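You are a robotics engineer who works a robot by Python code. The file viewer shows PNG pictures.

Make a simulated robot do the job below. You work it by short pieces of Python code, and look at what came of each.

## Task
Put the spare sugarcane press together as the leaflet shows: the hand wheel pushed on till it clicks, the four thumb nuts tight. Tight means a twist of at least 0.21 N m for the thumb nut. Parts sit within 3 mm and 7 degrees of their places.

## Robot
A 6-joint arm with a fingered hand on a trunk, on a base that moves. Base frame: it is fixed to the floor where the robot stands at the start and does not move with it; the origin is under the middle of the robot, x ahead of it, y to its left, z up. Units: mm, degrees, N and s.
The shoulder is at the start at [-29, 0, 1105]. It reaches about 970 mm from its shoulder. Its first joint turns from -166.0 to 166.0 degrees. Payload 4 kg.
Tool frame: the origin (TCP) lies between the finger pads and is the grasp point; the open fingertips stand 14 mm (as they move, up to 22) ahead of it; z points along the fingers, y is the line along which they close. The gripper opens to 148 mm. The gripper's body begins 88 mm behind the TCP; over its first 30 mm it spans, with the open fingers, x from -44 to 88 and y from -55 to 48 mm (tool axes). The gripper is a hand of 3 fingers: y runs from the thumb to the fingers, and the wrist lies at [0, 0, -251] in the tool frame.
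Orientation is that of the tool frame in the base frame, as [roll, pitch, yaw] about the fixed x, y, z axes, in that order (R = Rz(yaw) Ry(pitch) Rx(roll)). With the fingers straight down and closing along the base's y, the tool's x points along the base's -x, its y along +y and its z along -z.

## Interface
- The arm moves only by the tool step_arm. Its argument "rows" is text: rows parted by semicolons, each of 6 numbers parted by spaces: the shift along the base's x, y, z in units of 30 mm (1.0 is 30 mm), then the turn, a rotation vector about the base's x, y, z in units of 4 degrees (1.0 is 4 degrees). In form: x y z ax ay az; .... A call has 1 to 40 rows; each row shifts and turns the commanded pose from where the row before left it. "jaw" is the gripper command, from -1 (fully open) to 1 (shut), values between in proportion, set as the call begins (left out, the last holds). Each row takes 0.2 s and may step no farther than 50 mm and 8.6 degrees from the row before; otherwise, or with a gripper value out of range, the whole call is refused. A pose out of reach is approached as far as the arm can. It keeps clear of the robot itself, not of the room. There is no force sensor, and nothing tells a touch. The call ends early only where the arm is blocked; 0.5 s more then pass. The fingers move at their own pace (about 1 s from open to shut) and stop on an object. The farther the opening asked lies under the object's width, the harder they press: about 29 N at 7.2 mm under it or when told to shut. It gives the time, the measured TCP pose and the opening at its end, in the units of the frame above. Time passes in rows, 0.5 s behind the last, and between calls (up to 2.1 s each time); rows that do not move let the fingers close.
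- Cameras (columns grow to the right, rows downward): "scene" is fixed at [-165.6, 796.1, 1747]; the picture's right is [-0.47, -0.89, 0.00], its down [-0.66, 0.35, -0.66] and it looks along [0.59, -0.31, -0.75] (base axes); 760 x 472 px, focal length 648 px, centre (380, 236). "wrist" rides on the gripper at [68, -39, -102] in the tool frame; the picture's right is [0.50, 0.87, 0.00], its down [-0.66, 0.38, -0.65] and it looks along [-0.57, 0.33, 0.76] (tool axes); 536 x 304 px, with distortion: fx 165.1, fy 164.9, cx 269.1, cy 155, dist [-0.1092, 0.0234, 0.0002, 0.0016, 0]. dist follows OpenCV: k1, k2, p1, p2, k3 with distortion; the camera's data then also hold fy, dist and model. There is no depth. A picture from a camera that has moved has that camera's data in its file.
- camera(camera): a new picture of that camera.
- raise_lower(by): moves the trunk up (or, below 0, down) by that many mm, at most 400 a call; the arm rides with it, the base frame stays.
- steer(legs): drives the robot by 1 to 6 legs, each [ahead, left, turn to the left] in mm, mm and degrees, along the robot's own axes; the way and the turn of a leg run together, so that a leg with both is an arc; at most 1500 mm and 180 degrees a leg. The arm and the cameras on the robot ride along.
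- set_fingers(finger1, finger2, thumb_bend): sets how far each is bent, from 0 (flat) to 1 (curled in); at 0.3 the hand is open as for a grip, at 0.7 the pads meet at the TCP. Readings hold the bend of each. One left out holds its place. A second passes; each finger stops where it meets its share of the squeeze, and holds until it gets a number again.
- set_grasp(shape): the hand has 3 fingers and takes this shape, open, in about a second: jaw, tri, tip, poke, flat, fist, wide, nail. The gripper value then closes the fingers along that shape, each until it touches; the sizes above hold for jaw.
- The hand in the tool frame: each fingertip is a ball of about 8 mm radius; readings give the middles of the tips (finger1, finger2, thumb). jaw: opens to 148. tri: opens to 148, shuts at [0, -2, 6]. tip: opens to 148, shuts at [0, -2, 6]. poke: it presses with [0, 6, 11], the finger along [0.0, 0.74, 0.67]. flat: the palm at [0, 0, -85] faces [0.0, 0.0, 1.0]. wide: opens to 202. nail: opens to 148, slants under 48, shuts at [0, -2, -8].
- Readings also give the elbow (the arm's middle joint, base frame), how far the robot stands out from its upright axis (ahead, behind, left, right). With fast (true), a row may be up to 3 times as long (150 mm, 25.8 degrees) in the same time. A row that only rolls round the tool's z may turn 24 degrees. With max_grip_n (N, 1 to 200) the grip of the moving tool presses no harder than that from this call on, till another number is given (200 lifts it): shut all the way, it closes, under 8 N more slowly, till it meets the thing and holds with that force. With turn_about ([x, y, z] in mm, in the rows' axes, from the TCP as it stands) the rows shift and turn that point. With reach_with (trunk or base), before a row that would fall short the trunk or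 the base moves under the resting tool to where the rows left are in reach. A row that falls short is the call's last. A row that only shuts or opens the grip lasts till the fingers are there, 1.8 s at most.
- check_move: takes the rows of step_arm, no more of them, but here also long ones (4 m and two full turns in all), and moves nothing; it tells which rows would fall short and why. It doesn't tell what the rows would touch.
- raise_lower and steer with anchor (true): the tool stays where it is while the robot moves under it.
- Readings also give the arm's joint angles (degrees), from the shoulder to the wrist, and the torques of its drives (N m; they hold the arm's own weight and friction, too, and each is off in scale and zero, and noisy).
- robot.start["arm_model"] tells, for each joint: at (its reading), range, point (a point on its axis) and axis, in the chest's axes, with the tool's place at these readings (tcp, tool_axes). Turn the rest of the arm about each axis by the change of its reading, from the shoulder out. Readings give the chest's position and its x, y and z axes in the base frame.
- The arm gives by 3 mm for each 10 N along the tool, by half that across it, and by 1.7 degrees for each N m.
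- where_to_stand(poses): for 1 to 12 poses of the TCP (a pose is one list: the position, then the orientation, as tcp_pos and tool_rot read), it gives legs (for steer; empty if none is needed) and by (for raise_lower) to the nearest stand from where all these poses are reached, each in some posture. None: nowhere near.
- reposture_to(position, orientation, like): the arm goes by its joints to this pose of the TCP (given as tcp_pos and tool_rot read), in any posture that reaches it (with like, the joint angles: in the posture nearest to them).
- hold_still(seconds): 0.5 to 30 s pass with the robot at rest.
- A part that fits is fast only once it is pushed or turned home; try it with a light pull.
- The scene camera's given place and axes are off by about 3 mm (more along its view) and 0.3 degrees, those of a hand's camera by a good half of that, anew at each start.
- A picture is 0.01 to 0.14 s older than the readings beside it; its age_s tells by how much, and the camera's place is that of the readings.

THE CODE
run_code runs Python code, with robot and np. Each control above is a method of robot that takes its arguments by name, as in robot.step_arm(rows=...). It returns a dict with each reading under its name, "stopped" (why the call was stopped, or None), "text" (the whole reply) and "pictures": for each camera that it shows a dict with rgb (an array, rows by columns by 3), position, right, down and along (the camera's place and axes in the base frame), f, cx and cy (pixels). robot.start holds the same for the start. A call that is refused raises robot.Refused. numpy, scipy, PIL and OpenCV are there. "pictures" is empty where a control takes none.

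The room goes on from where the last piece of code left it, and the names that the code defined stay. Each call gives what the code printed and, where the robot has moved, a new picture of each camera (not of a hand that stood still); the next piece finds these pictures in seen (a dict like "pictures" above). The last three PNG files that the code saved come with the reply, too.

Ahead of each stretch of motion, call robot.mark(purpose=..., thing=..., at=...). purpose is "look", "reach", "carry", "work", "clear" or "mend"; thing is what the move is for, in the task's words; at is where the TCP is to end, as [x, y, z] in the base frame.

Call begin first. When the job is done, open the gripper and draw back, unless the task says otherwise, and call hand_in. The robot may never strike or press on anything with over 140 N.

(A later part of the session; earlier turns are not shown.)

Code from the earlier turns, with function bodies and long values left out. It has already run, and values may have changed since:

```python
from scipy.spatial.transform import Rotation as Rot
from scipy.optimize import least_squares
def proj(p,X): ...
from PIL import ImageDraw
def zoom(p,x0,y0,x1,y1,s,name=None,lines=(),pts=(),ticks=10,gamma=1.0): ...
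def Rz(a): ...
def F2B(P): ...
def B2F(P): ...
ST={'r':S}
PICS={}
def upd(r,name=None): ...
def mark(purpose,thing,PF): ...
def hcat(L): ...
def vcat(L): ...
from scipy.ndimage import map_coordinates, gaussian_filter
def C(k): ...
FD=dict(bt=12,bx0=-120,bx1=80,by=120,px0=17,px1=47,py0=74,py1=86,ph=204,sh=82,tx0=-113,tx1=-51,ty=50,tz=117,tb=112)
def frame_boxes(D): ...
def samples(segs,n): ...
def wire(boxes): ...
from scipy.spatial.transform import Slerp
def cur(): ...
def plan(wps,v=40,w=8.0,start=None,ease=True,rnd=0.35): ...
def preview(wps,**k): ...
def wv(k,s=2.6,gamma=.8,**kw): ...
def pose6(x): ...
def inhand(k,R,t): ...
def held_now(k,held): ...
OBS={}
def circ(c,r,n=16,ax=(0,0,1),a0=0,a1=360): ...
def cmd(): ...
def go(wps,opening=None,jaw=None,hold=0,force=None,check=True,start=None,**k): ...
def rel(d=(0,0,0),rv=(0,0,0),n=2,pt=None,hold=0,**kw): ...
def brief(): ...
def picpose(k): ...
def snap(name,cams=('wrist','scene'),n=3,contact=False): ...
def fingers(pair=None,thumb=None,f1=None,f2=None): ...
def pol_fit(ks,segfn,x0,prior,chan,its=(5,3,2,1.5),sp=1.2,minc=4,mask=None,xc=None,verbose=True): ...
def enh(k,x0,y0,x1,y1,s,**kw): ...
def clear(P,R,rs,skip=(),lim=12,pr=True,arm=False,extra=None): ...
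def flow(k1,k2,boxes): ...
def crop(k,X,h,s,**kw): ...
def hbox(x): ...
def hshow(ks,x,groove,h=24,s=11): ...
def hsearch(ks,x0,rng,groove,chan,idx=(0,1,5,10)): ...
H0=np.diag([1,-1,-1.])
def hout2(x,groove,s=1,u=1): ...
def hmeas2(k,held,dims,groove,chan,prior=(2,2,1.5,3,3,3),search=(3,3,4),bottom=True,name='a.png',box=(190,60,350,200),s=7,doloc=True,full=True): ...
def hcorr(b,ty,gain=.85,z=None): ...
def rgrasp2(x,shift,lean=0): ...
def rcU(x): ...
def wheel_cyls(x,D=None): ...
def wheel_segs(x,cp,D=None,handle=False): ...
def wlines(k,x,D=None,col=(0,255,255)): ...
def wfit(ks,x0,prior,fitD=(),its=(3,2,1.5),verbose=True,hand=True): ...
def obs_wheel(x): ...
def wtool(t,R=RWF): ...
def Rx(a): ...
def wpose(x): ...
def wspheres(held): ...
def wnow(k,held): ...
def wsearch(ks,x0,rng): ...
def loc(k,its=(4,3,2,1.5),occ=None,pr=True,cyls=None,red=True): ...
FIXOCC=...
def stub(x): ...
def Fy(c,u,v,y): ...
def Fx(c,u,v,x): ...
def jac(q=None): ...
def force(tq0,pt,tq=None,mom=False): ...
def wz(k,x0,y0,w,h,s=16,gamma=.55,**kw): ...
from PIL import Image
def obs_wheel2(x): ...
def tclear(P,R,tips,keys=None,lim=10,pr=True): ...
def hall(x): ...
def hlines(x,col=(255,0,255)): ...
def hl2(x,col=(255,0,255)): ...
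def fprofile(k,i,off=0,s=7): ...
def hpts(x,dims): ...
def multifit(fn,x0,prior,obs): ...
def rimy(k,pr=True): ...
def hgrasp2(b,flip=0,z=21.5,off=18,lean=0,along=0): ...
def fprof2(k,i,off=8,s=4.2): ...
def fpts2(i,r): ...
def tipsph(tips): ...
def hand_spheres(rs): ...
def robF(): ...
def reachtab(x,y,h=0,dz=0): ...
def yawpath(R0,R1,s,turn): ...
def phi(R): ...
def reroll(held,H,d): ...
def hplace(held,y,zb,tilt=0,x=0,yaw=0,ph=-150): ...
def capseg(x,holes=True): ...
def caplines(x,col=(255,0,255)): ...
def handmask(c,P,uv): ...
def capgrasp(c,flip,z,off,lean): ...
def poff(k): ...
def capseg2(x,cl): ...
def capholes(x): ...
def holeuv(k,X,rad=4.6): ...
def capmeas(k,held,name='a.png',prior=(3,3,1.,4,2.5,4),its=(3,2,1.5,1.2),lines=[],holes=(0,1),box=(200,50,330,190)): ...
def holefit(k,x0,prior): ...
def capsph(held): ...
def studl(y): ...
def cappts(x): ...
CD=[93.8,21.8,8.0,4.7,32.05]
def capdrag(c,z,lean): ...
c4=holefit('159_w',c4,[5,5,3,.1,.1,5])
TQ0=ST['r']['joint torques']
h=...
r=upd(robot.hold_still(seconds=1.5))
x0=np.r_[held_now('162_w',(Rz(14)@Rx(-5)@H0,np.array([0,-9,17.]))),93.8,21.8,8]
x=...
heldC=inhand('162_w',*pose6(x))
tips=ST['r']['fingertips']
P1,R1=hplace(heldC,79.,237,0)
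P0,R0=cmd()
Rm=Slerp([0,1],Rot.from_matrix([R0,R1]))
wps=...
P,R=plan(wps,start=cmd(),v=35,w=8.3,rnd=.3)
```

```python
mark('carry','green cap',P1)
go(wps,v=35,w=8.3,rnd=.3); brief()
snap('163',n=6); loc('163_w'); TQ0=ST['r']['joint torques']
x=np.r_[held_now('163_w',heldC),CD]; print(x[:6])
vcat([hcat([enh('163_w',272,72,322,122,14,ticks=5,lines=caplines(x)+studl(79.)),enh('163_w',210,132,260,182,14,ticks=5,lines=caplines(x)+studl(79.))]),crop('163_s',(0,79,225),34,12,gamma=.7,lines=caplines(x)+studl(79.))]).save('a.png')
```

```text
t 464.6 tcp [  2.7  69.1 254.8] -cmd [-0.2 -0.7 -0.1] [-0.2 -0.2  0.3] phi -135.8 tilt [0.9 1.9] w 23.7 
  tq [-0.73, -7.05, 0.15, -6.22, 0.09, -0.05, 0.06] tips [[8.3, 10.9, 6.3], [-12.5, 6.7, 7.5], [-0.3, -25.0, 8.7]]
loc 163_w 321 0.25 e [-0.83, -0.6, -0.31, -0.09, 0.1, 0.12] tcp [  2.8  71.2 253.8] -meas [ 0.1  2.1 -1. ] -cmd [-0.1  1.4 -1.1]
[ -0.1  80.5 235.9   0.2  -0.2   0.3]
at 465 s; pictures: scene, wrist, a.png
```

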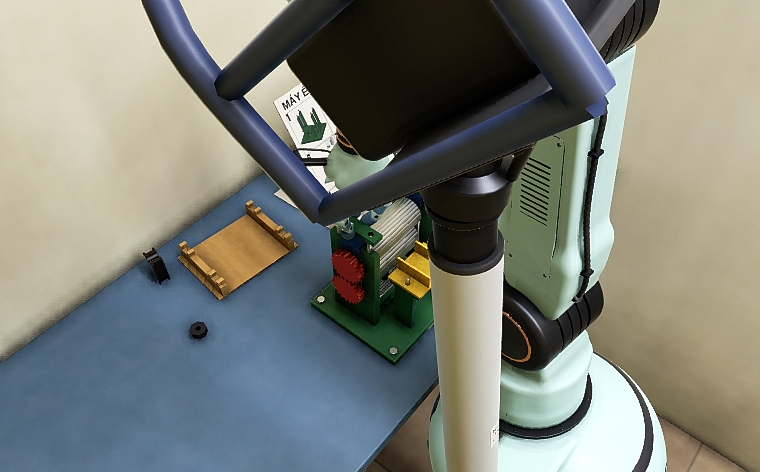

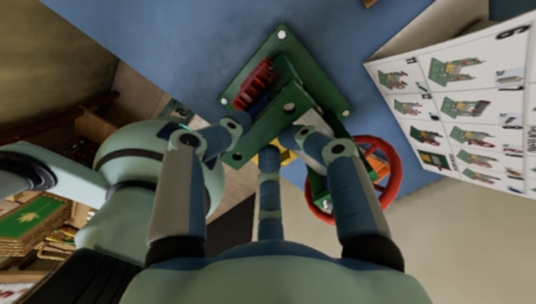

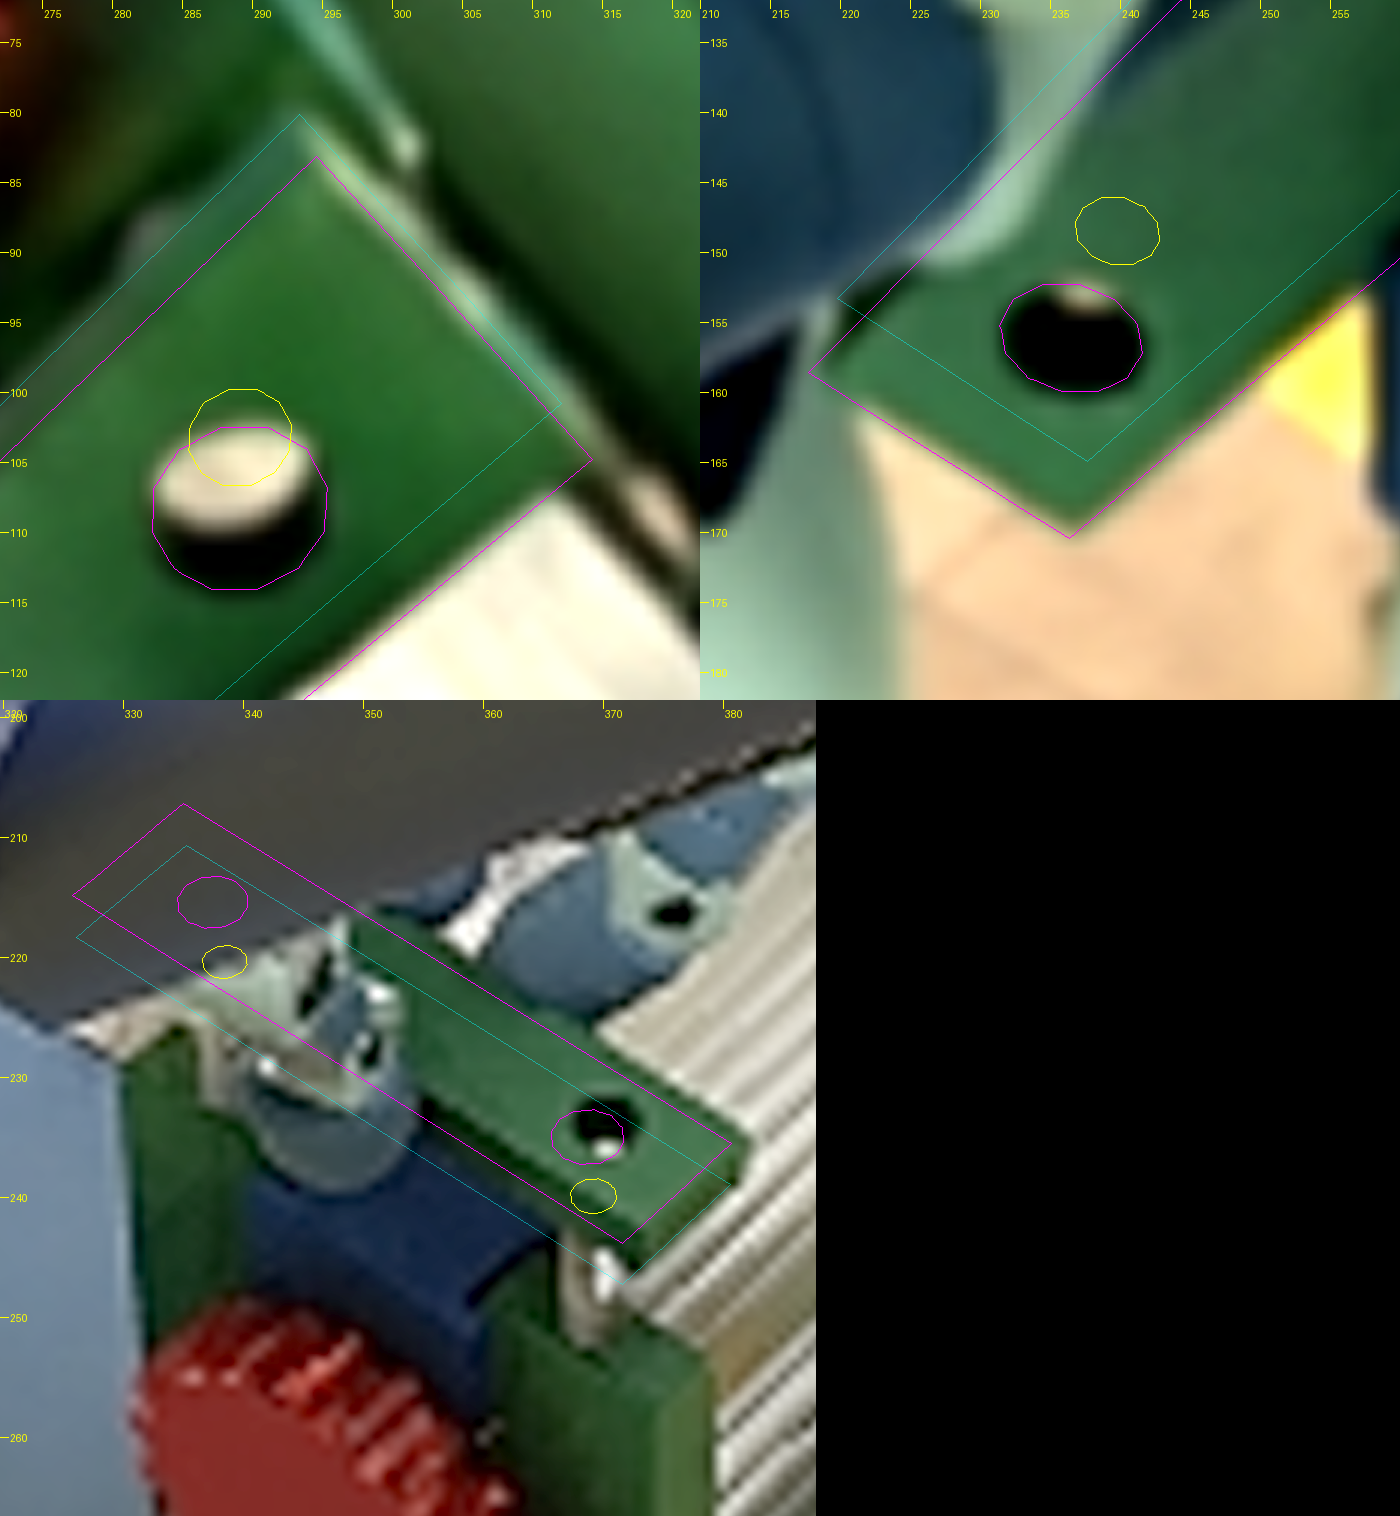

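```python
print(FIXOCC[:2])
p=PICS['163_w']; uv,res=p['locpts']
I=wv('163_w',lines=wire(frame_boxes(FD))); d=ImageDraw.Draw(I)
for (u,v),r_ in zip(uv,res): d.ellipse([u*2.6-2,v*2.6-2,u*2.6+2,v*2.6+2],fill=(255,0,0) if abs(r_)>.6 else (0,255,0))
I.crop((500,0,1100,620)).resize((1200,1240),Image.LANCZOS).save('a.png')
```

```text
[((-30, -58, 12), (29, 58, 43)), ((-116.5, -51, 118.7), (-46, 51, 122))]
at 465 s; pictures: a.png
```

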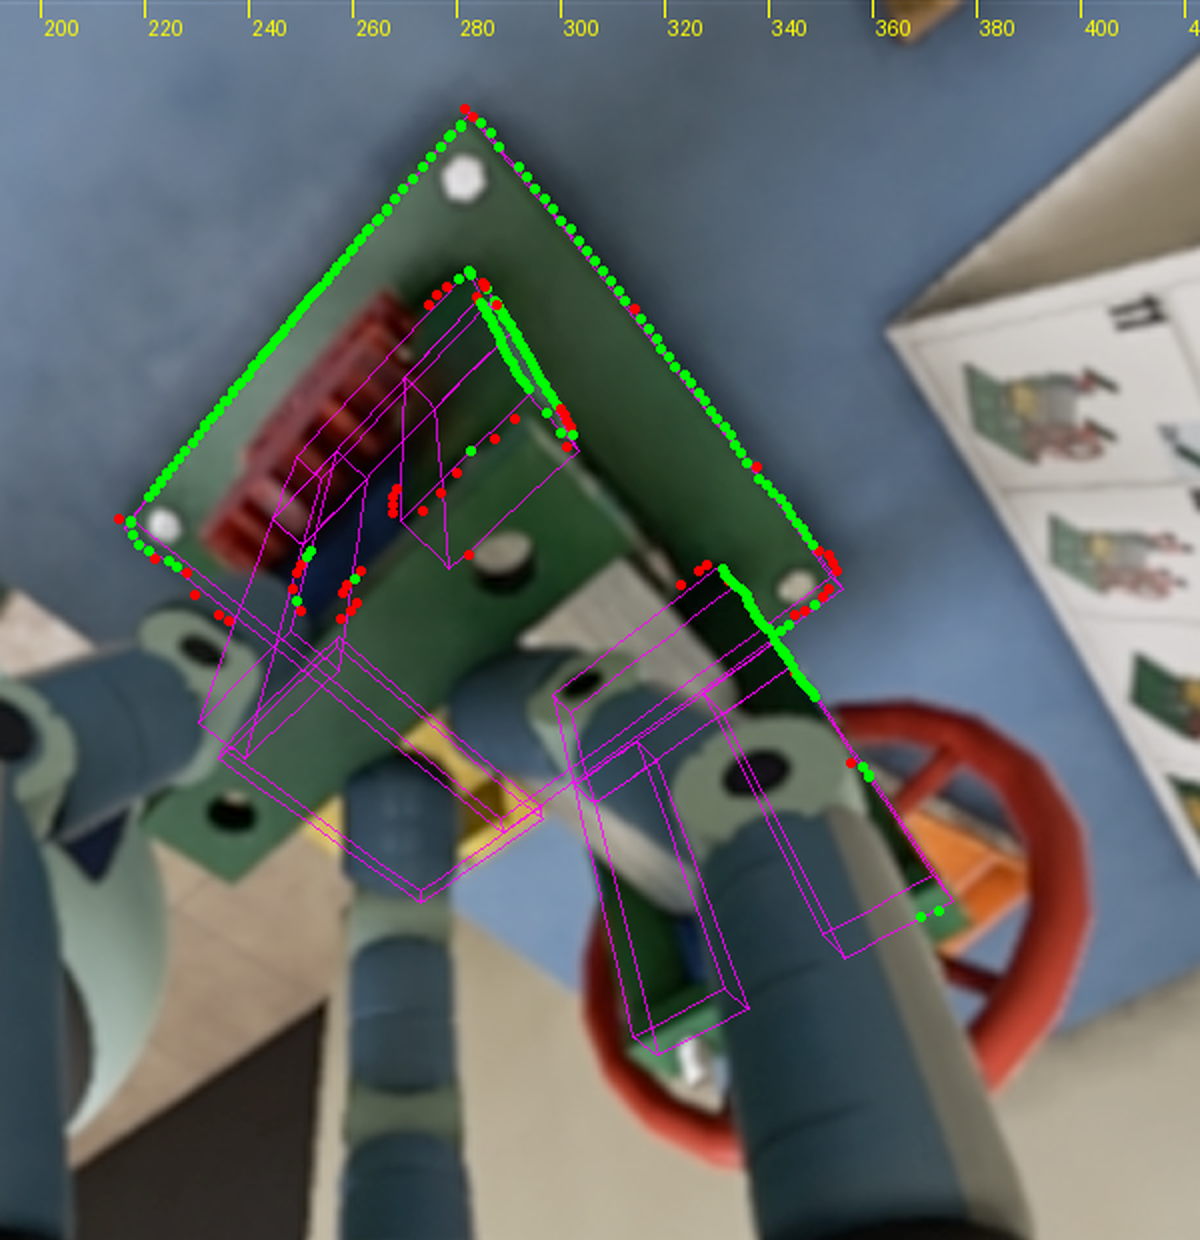

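```python
mark('carry','green cap',cmd()[0]+[.2,1.1,-9])
P0,R0=cmd(); go([(P0+[.2,1.1,-2],R0,2),(P0+[.2,1.1,-9],R0,2.5)],rnd=.1); brief(); force(TQ0,(0,79,230))
snap('164',n=4)
x=np.r_[held_now('164_w',heldC),CD]; print(x[:6])
vcat([hcat([enh('164_w',272,72,322,122,14,ticks=5,lines=caplines(x)),enh('164_w',210,132,260,182,14,ticks=5,lines=caplines(x))]),crop('164_s',(0,79,225),34,12,gamma=.7,lines=caplines(np.r_[0,79,227,0,0,0,CD])+studl(79.))]).save('a.png')
```

```text
t 466.2 tcp [  2.3  71.9 245. ] -cmd [-0.9  1.  -0.9] [-0.2 -0.2  0.2] phi -135.9 tilt [0.9 1.9] w 23.3 
  tq [-0.46, -7.47, 0.1, -6.27, 0.27, -0.03, 0.0] tips [[8.3, 12.5, 6.3], [-12.5, 6.7, 7.5], [-0.3, -25.0, 8.7]]
force [-0.  -0.7 -0.8] moment  res [ 1.2 -0.3  0.4  0.5 -0.2 -1.9]
[ -0.3  80.3 227.7  -0.1  -0.1   0.2]
at 466 s; pictures: scene, wrist, a.png
```

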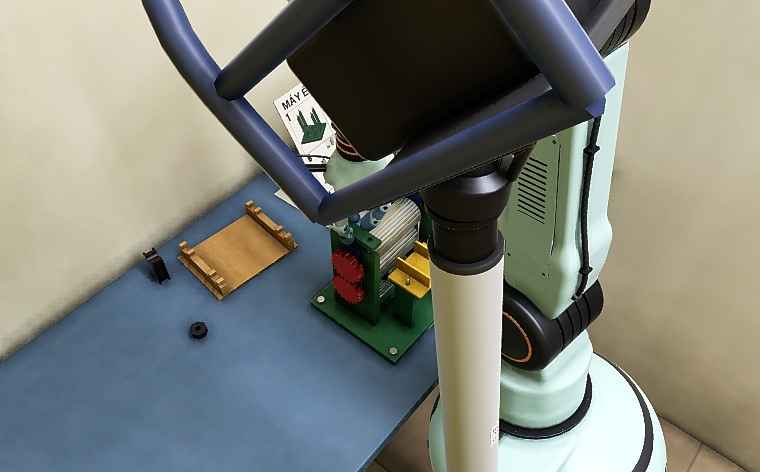

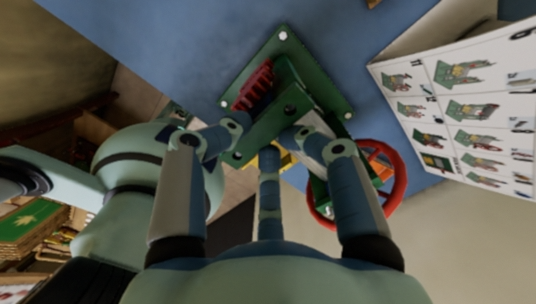

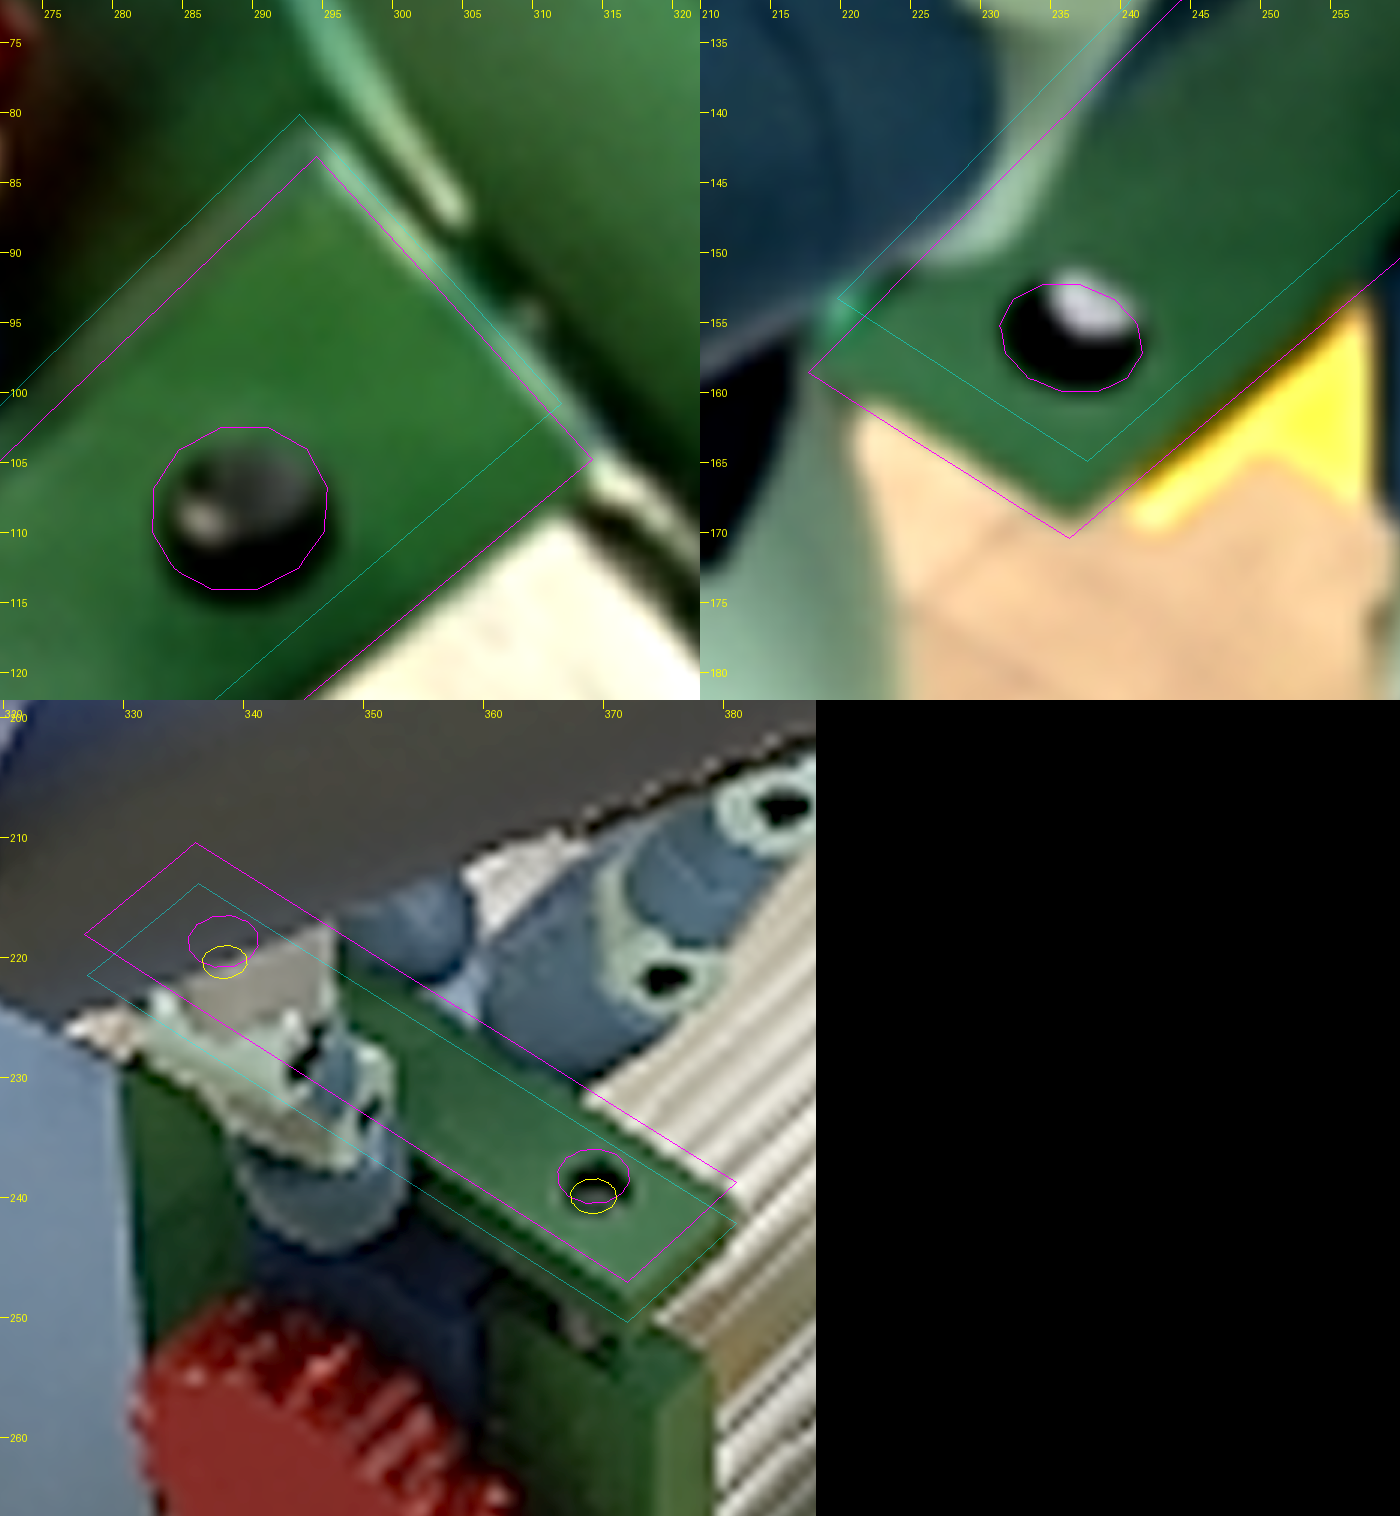

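```python
brief(); tq0=np.array(ST['r']['joint torques'])
P0,R0=cmd(); print(P0)
print(tclear([P0+[0,0,-19]],[R0],ST['r']['fingertips'],lim=12))
mark('carry','green cap',P0+[0,0,-19])
rel((0,0,-9),n=2); brief(); force(tq0,cur()[0]); snap('165',contact=True)
x=np.r_[0,79,205.4,0,0,0,CD]
a=wv('165_w',lines=caplines(x)); a.save('a.png')
```

```text
t 466.2 tcp [  2.3  71.9 245. ] -cmd [-0.9  1.  -0.9] [-0.2 -0.2  0.2] phi -135.9 tilt [0.9 1.9] w 23.3 
  tq [-0.46, -7.47, 0.1, -6.27, 0.27, -0.03, 0.0] tips [[8.3, 12.5, 6.3], [-12.5, 6.7, 7.5], [-0.3, -25.0, 8.7]]
[  3.1  70.9 245.9]
[('blL', 3.8, 'f2d', 0), ('postLB', 8.1, 'f1d', 0), ('postLF', 8.5, 'f2d', 0), ('studLB', 8.7, 'f1d', 0)]
3.8
t 466.9 tcp [  2.4  71.  234.8] -cmd [-0.7  0.1 -2.1] [-0.2 -0.2  0.3] phi -135.8 tilt [0.9 1.9] w 23.3 
  tq [-0.52, -8.75, 0.21, -5.84, 0.21, -0.01, 0.01] tips [[8.3, 12.5, 6.3], [-12.5, 6.7, 7.5], [-0.3, -25.0, 8.7]]
force [ 0.3  0.3 -1.1] moment  res [-0.4 -1.9  1.6 -0.1 -0.6  0.3]
at 467 s; pictures: scene, wrist, a.png
```

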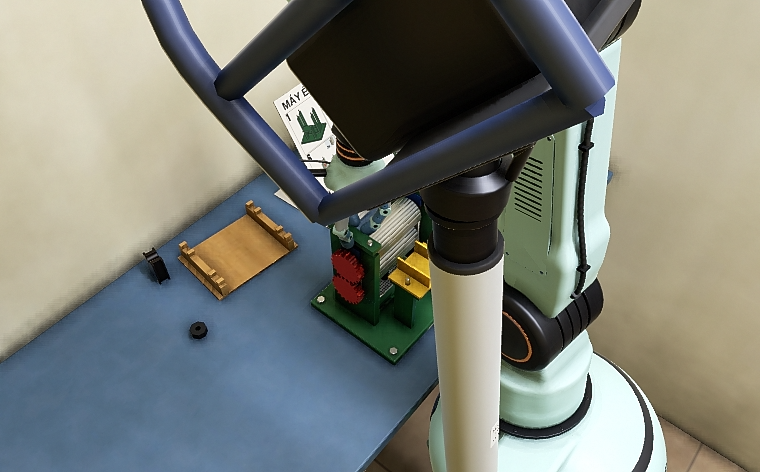

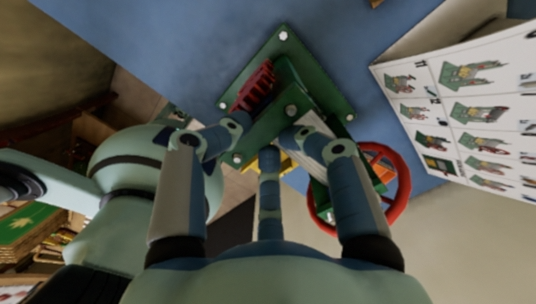

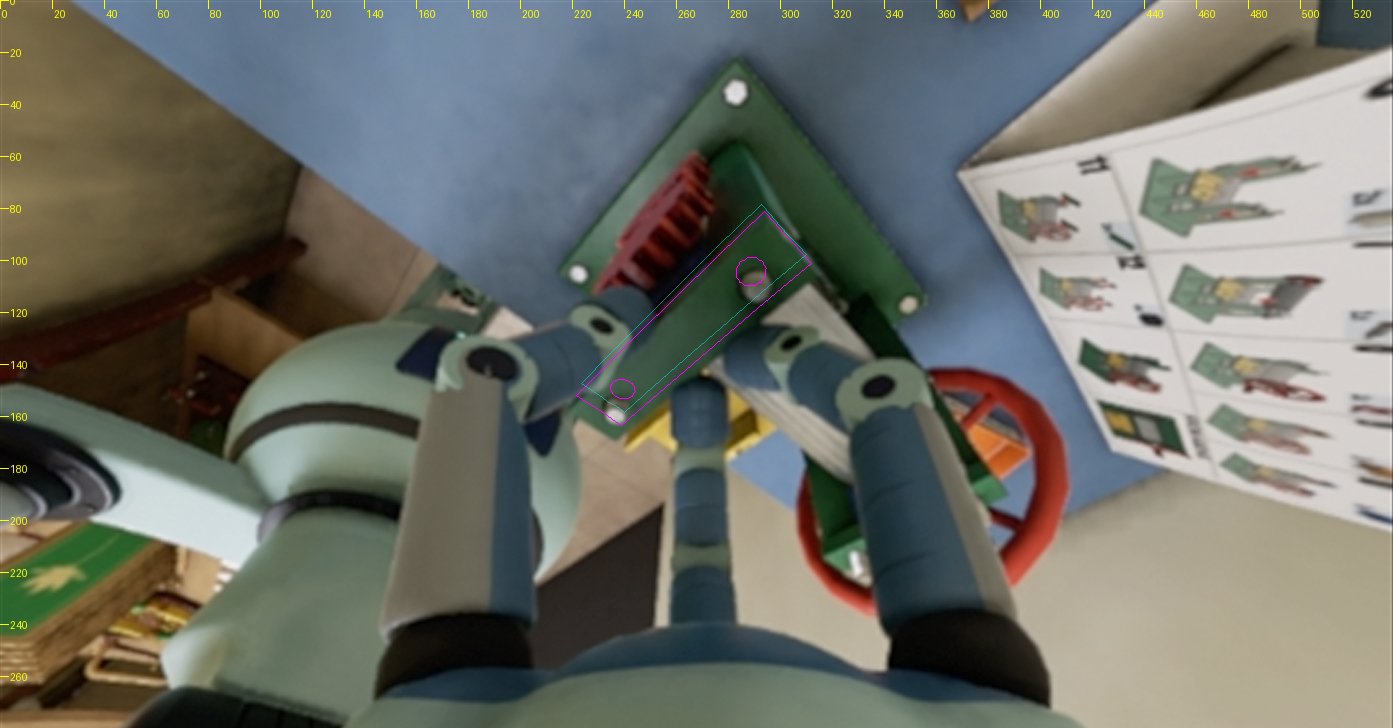

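```python
rel((0,0,-9.5),n=2); brief(); force(tq0,cur()[0]); snap('166',contact=True)
a=wv('166_w',lines=caplines(x)); a.save('a.png')
```

```text
t 467.6 tcp [  2.3  70.8 227.8] -cmd [-0.8 -0.1  0.4] [-0.2 -0.2  0.2] phi -135.9 tilt [0.9 1.9] w 23.7 
  tq [-0.66, -8.94, 0.28, -5.83, 0.13, 0.0, 0.06] tips [[7.9, 11.4, 6.8], [-12.5, 6.7, 7.5], [-0.3, -25.0, 8.7]]
force [ 0.5  0.7 -1.5] moment  res [-1.  -2.1  1.8 -0.3 -0.7  1.8]
at 468 s; pictures: scene, wrist, a.png
```

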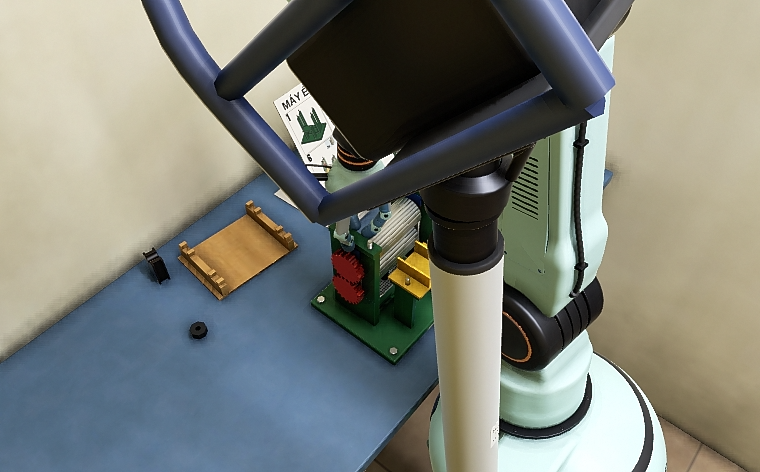

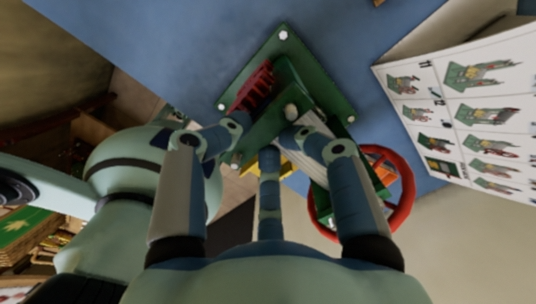

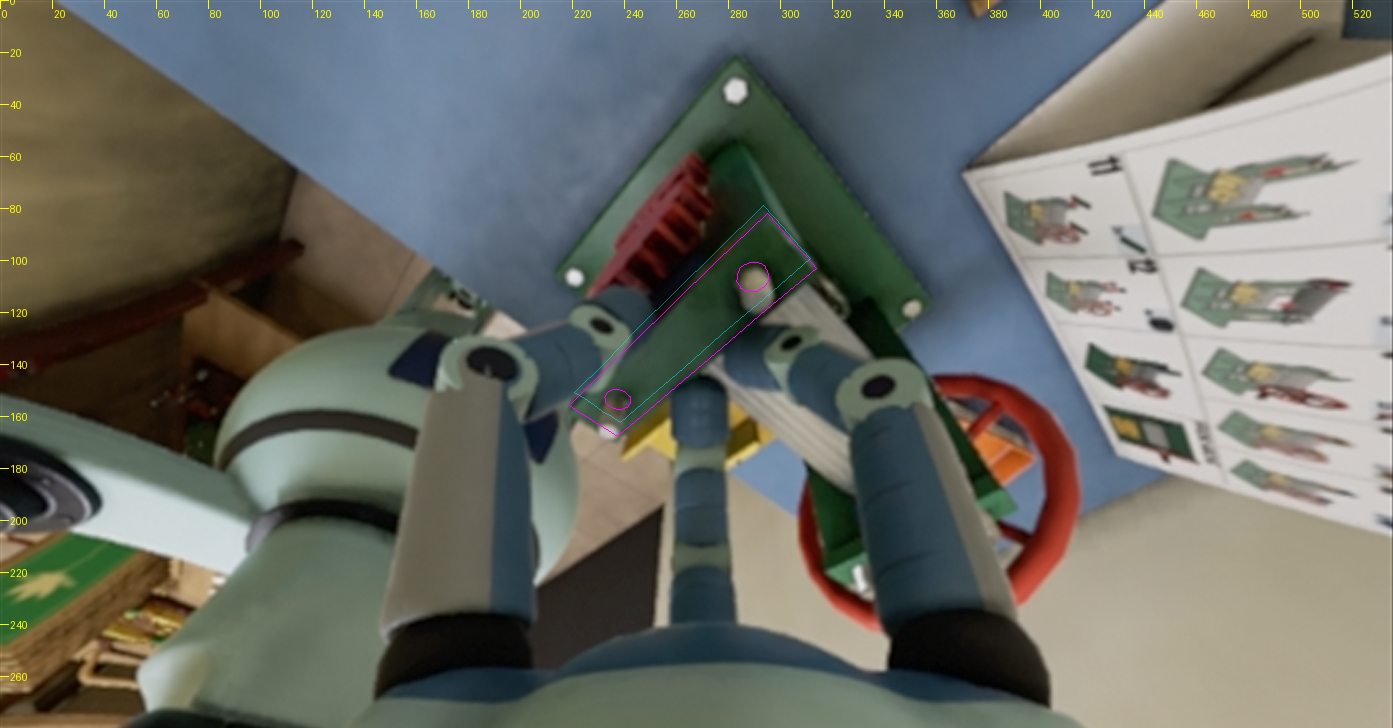

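```python
print([k for k in PICS if k.endswith('_w')][-20:])
ims=[]
for k,X in [('5_w',(189,290,8)),('129_w',(189,290,8)),('149_w',(189,290,8)),('109_w',(310,-506,8)),('134_w',(-141,-286,8)),('166_s',(189,290,8))]:
    ims.append(crop(k,X,22,10,gamma=.5,ticks=0))
vcat([hcat(ims[:3]),hcat(ims[3:])]).save('a.png')
zoom(C('166_w'),380,80,470,180,10,gamma=1.2,ticks=0).save('b.png')
```

```text
['147_w', '148_w', '149_w', '150_w', '151_w', '152_w', '153_w', '154_w', '155_w', '156_w', '157_w', '158_w', '159_w', '160_w', '161_w', '162_w', '163_w', '164_w', '165_w', '166_w']
at 468 s; pictures: a.png, b.png
```

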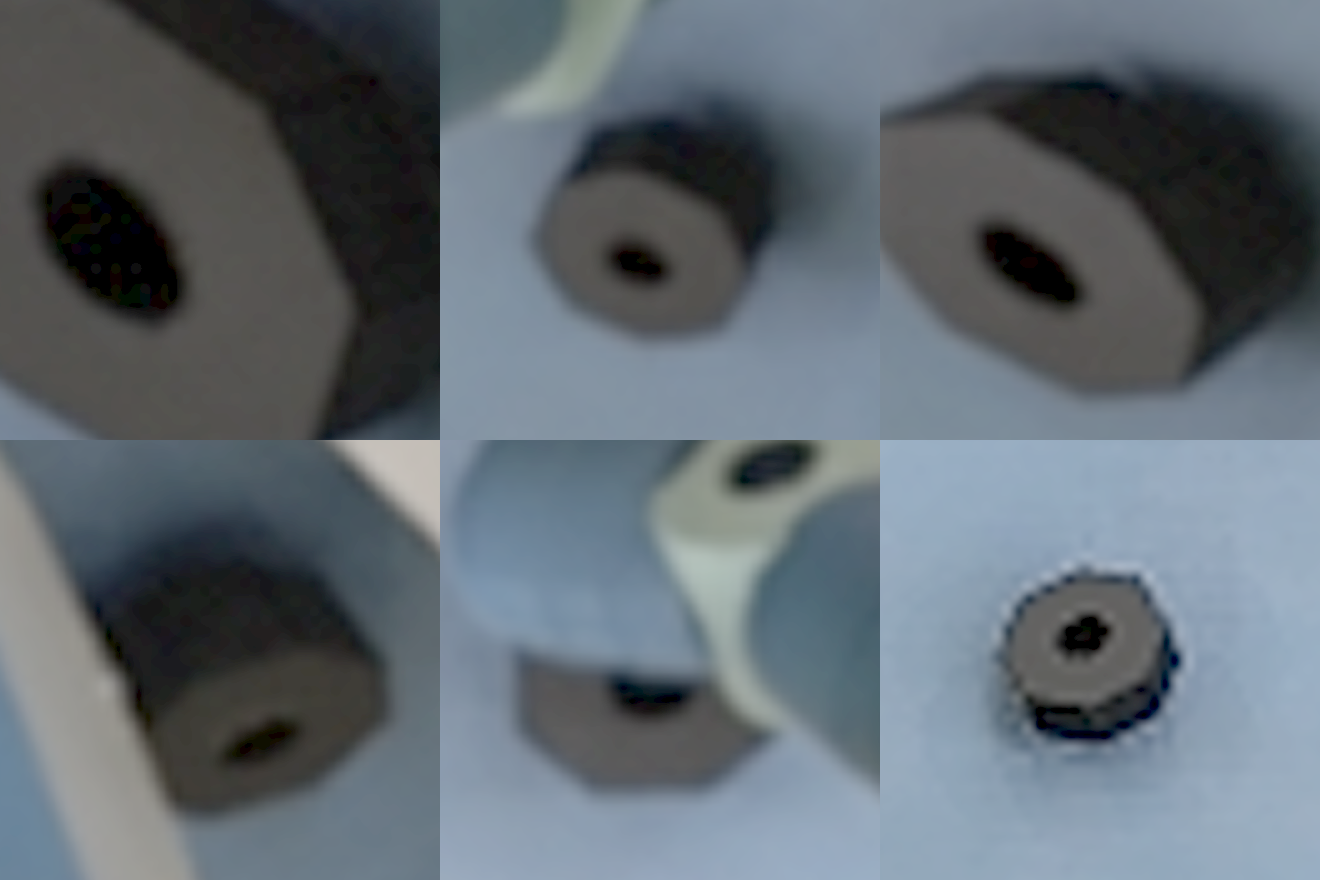

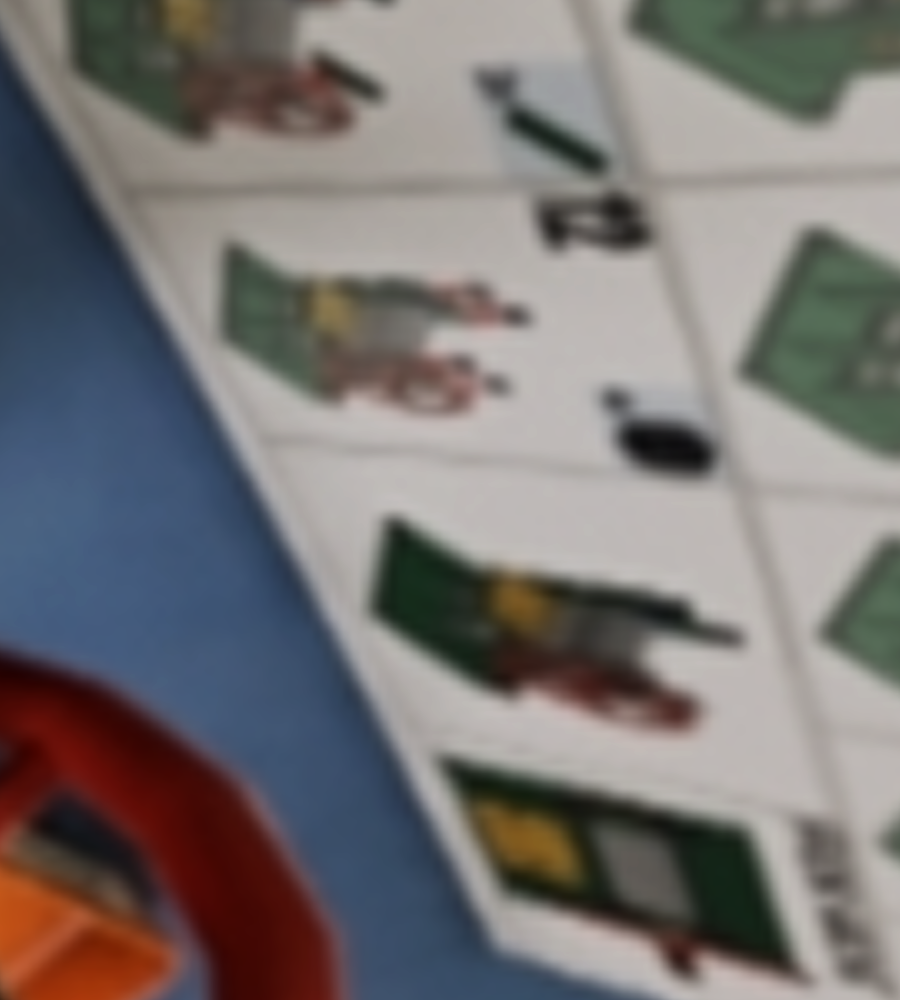

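```python
def nutverts(x):
    R,t=pose6(x); Rn,H=x[6:8]; an=np.radians(np.arange(9)*45+22.5)
    V=np.stack([Rn*np.cos(an),Rn*np.sin(an),0*an],1)
    return V@R.T+t,(V+[0,0,H])@R.T+t
def nutlines(x,col=(255,0,255,200)):
    B,T=nutverts(x); R,t=pose6(x); h=circ(np.zeros(3),x[8],16)+[0,0,x[7]]
    return [(F2B(T),col),(F2B(B),(0,255,255,130)),(F2B(h@R.T+t),col)]
x=np.r_[189,290,0,0,0,0,16,16,4.3]
ims=[crop(k,(189,290,8),h,220/h,gamma=.5,lines=nutlines(x)) for k,h in [('5_w',50),('129_w',22),('149_w',35),('166_s',14)]]
vcat([hcat(ims[:2]),hcat(ims[2:])]).save('a.png')
for k in ['5_w','129_w','149_w']: print(k,picpose(k)[0],B2F(C(k)['position']))
```

```text
5_w [282.1 352.7  20.9] [206.  378.8 123. ]
129_w [231.2 362.9  59.5] [226.3 436.3 166.7]
149_w [348.3 346.4  56.8] [302.9 415.7 157. ]
at 468 s; pictures: a.png
```

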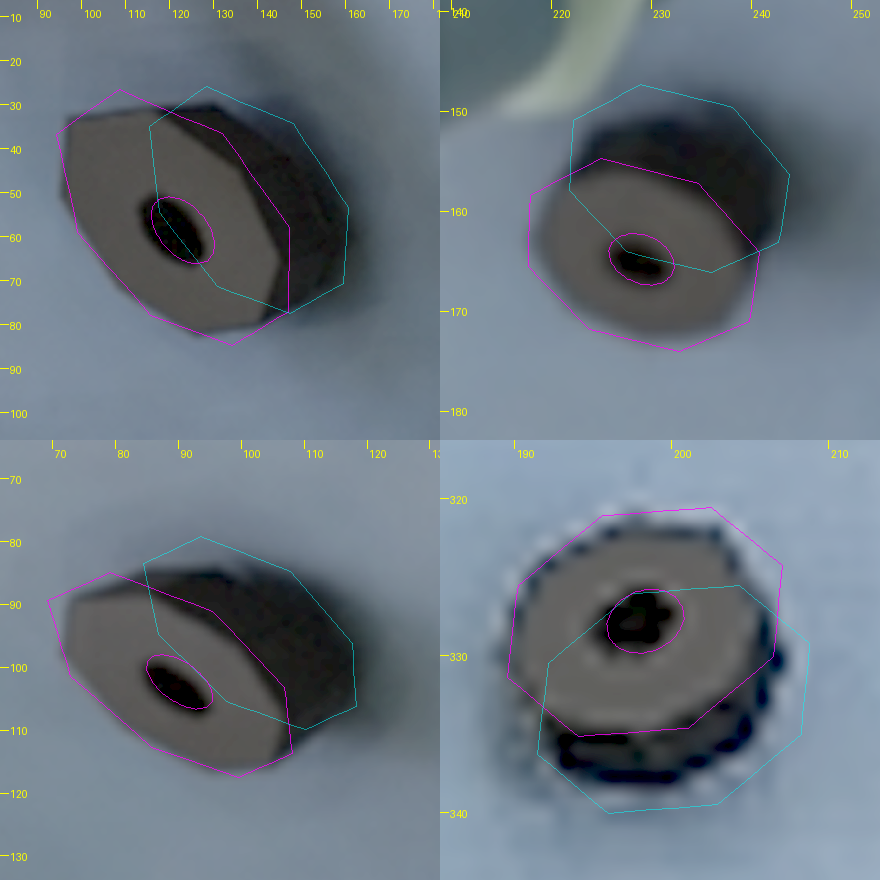

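```python
def nutseg_for(k,x0,hole=True,bottom=True):
    cam=B2F(C(k)['position']); B,T=nutverts(x0); R,t=pose6(x0); an=np.radians(np.arange(8)*45+45); Nn=np.stack([np.cos(an),np.sin(an),0*an],1)@R.T
    vis=[(cam-T[i])@Nn[i]>0 for i in range(8)]; cosv=[((cam-T[i])@Nn[i])/np.linalg.norm(cam-T[i]) for i in range(8)]
    def fn(x):
        B,T=nutverts(x); R,t=pose6(x); S=[]
        for i in range(8):
            if abs(cosv[i])<.08: continue
            S.append((T[i],T[i+1],Nn[i] if vis[i] else -Nn[i]))
            if vis[i] and bottom and cosv[i]>.15: S.append((B[i],B[i+1],-Nn[i]))
        for i in range(8):
            if vis[i]!=vis[i-1] and bottom:
                m=T[i]-T[:8].mean(0); S.append((B[i],T[i],-m/np.linalg.norm(m)))
        if hole:
            h=(circ(np.zeros(3),x[8],12)+[0,0,x[7]])@R.T+t; c=T[:8].mean(0)
            for p,q in zip(h[:-1],h[1:]): m=c-(p+q)/2; S.append((p,q,m/np.linalg.norm(m)))
        return S
    return fn
res={}
for k in ['5_w','149_w','129_w']:
    best=None
    x=np.r_[189,290,0,0,0,-12,15,15,4]
    for it in range(2):
        x=pol_fit([k],nutseg_for(k,x),x,np.r_[5,5,.3,.3,.3,30,3,4,2],[.33,.33,.33],its=(4,2.5,1.5) if k!='129_w' else (2,1.5),sp=.8,minc=2)
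    res[k]=x
ims=[crop(k,(189,290,8),h,220/h,gamma=.5,lines=nutlines(res.get(k,res['5_w']))) for k,h in [('5_w',50),('129_w',22),('149_w',35),('166_s',14)]]
vcat([hcat(ims[:2]),hcat(ims[2:])]).save('a.png')
```

```text
fit [189.41 293.03  -0.     0.79  -0.24 -16.65  14.39  21.17   4.5 ] [(208, 0.16)]
fit [189.61 293.97  -0.     1.01  -0.19 -16.57  14.25  22.19   4.46] [(203, 0.17)]
fit [192.57 293.11  -0.01   0.13  -0.17 -15.87  14.38  21.08   4.4 ] [(212, 0.16)]
fit [193.4  294.    -0.02   0.16  -0.25 -16.09  14.27  22.07   4.37] [(225, 0.16)]
fit [189.9  294.3   -0.01   0.18  -0.14 -17.14  14.32  20.96   4.13] [(193, 0.13)]
fit [190.08 294.37  -0.01   0.27  -0.14 -16.76  14.31  21.06   4.11] [(200, 0.14)]
at 468 s; pictures: a.png
```

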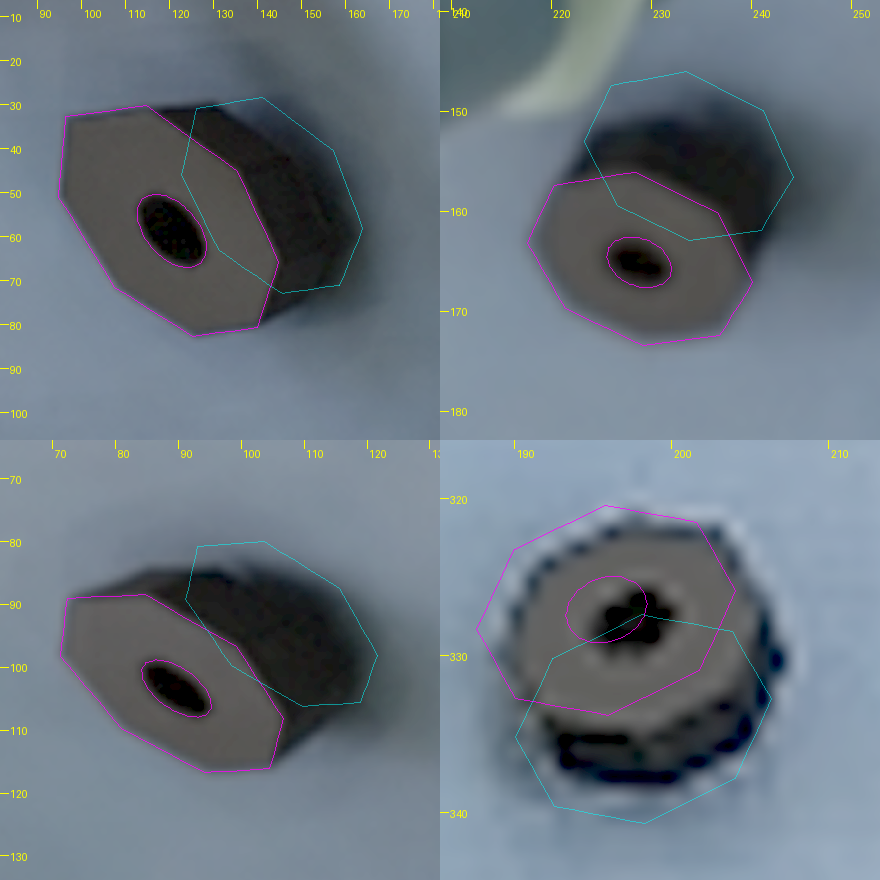

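```python
def nut_multi(ks,x0,prior,its=(2.5,1.5),pr=True):
    """top outline only, each picture with its own polarity; alternate measure and solve"""
    x=np.array(x0,float); xc=x.copy()
    for rng in its:
        M=[]
        for k in ks:
            c=C(k); fn=nutseg_for(k,x,bottom=False); Sg=fn(x); N=[max(2,int(np.linalg.norm(s[1]-s[0])/1.)) for s in Sg]
            P,T=samples([s[:2] for s in Sg],N); Nn=np.repeat([s[2] for s in Sg],N,0); im=c['rgb'].astype(float).mean(2)
            uv=proj(c,F2B(P)); t=proj(c,F2B(P+T*.3))-uv; t/=np.linalg.norm(t,axis=1,keepdims=True); n=np.stack([-t[:,1],t[:,0]],1); n*=np.sign(((proj(c,F2B(P+Nn*.3))-uv)*n).sum(1))[:,None]
            s=np.arange(-rng-1,rng+1.01,.25); q=uv[:,None]+n[:,None]*s[None,:,None]
            g=-gaussian_filter(map_coordinates(im,[q[...,1],q[...,0]],order=3,mode='nearest'),(0,2),order=(0,1))*4
            pk=np.zeros_like(g,bool); pk[:,1:-1]=(g[:,1:-1]>g[:,:-2])&(g[:,1:-1]>=g[:,2:]); pk[:,np.abs(s)>rng]=False
            sc=np.where(pk,g*np.exp(-.7*(s/rng)**2),0); i=sc.argmax(1).clip(1,len(s)-2); kk=np.arange(len(P)); a_,b_,c_=g[kk,i-1],g[kk,i],g[kk,i+1]
            off=s[i]+.125*(a_-c_)/(a_-2*b_+c_-1e-9); ok=(sc.max(1)>0)&(b_>1.5)&handmask(c,P,uv)
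            M.append((c,fn,N,(uv+n*off[:,None])[ok],n[ok],ok))
        def rs(xx): return [((proj(c,F2B(samples([s[:2] for s in fn(xx)],N)[0][ok]))-uv)*n).sum(1) for c,fn,N,uv,n,ok in M]
        def f(xx):
            o=np.concatenate(rs(xx))/(.3*max(1,rng/2)); return np.r_[np.sign(o)*np.sqrt(np.log1p(o*o))*.6,(xx-xc)/prior]
        x=least_squares(f,x,x_scale='jac',max_nfev=25).x
    if pr:
        with np.printoptions(precision=2): print('nut',x,[(len(r),round(float(np.median(np.abs(r))),2)) for r in rs(x)])
    return x
x=np.r_[189,290,0,0,0,-16.6,15.1,15,4.4]
x=nut_multi(['5_w','129_w','149_w','166_s'],x,np.r_[5,5,.01,.01,.01,10,3,5,1],its=(4,2.5,1.5))
for k in ['5_w','129_w','149_w','166_s']:
    xx=x.copy(); xx[7]=14; nut_multi([k],xx,np.r_[5,5,.01,.01,.01,10,3,.01,1],its=(4,2.5,1.5))
ims=[crop(k,(189,290,8),h,220/h,gamma=.5,lines=nutlines(x)) for k,h in [('5_w',50),('129_w',22),('149_w',35),('166_s',14)]]
vcat([hcat(ims[:2]),hcat(ims[2:])]).save('a.png')
```

```text
nut [188.62 288.86   0.     0.    -0.   -16.47  14.88  16.4    4.56] [(101, 0.15), (99, 0.45), (110, 0.15), (99, 0.8)]
nut [188.05 286.74   0.     0.    -0.   -16.09  15.24  14.     4.81] [(101, 0.13)]
nut [188.18 287.42   0.     0.    -0.   -16.52  14.99  14.     4.33] [(99, 0.08)]
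nut [186.73 286.73   0.     0.    -0.   -16.21  15.07  14.     4.63] [(110, 0.13)]
nut [191.37 290.46   0.     0.    -0.   -14.78  15.1   14.     4.85] [(100, 0.1)]
at 468 s; pictures: a.png
```

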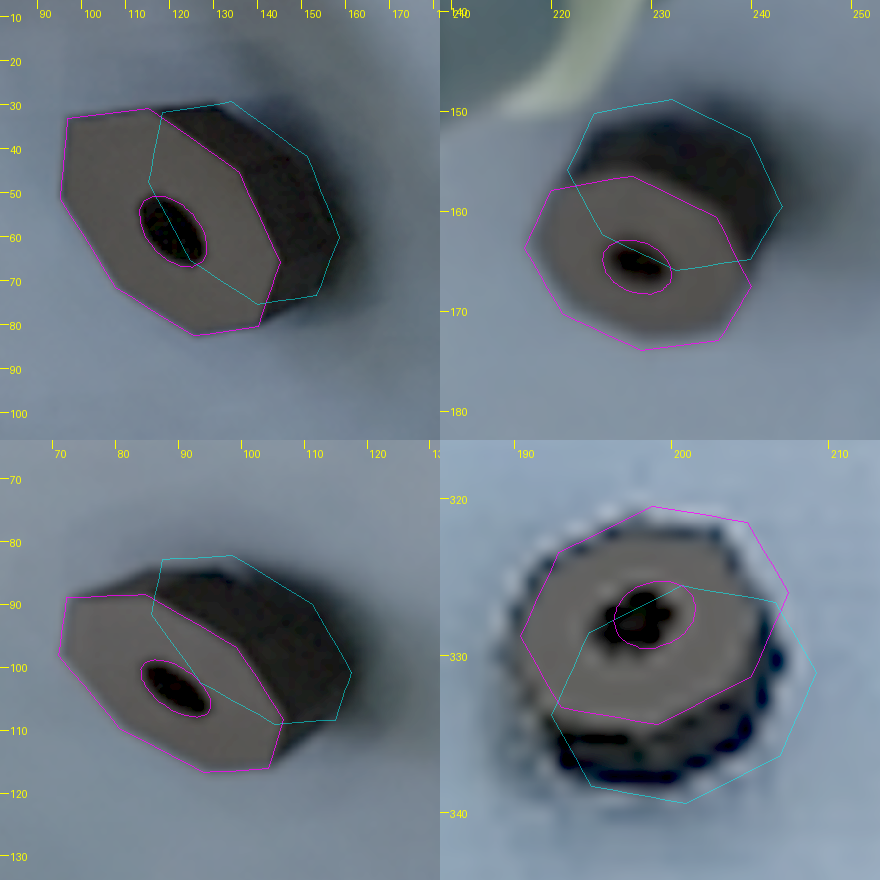

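```python
print(ST['r']['text'][:900])
print(list(OBS))
for r in (10,14,22,30,40): print(r,np.round(fpts2(0,r),1).tolist(),np.round(fpts2(2,r),1).tolist())
```

```text
t: 467.6
tcp_pos: [451.7, 505.5, 986.8]
tool_rot: [-178.4, -1.3, 36.5]
grip_width: 23.7
shape: fingers
bend: [0.67, 0.66, 0.63]
fingertips: [[7.9, 11.4, 6.8], [-12.5, 6.7, 7.5], [-0.3, -25.0, 8.7]]
joint angles: [8.1, -4.2, 0.0, 135.5, 5.1, 39.7, 63.8]
joint torques: [-0.66, -8.94, 0.28, -5.83, 0.13, 0.0, 0.06]
elbow: [205.9, 438.1, 1474.1]
joints allow a turn about the tool's z of: [110.0, -230.0]
trunk travel left (down, up): [-256.0, 61.0]
robot x, y, heading: [170.9, 428.1, 22.1]
stands out: [370.0, 290.0, 333.0, 260.0]
chest position: [116.7, 403.5, 1109.7]
chest axes: [[0.9147, 0.3753, -0.1497], [-0.3795, 0.9252, 0.0], [0.1385, 0.0568, 0.9887]]
['base', 'shelf', 'wallL', 'postLB', 'postLF', 'wallR', 'postRB', 'postRF', 'legL', 'legR', 'studLB', 'studRB', 'studLF', 'studRF', 'table', 'backwall', 'rightwall', 'leaflet', 'tray', 'orange', 'guide', 'gwL', 'gwR', 'knob', 'cradle', 'gus1', 'gus2', 'foot', 'lowL', 'lowR', 'blacksp', 'spR', 'nutA', 'spL', 'rL0', 'rL1', 'rL2', 'rL3', 'rU0', 'rU1', 'rU2', 'rU3', 'rU4', 'rU5', 'wh0', 'wh1', 'wh2', 'wh3', 'wh4', 'wh5', 'wh6', 'whrim', 'brR', 'brL', 'blL', 'blR', 'capR']
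10 [[40.0, -91.0], [43.1, -35.8], [27.7, -5.4], [10.0, 6.0]] [[40.0, -91.0], [44.9, -35.8], [22.6, -9.2], [10.0, 6.0]]
14 [[40.0, -91.0], [46.1, -36.3], [31.5, -5.7], [14.0, 6.0]] [[40.0, -91.0], [47.7, -36.2], [26.0, -9.7], [14.0, 6.0]]
22 [[40.0, -91.0], [51.6, -37.5], [38.8, -6.2], [22.0, 6.0]] [[40.0, -91.0], [53.2, -36.9], [32.9, -10.6], [22.0, 6.0]]
30 [[40.0, -91.0], [56.0, -38.8], [45.5, -6.6], [30.0, 6.0]] [[40.0, -91.0], [58.4, -38.6], [39.7, -11.2], [30.0, 6.0]]
40 [[40.0, -91.0], [60.5, -40.6], [53.5, -7.4], [40.0, 6.0]] [[40.0, -91.0], [63.1, -41.2], [47.8, -11.8], [40.0, 6.0]]
at 468 s; pictures: none, as the robot has not moved
```

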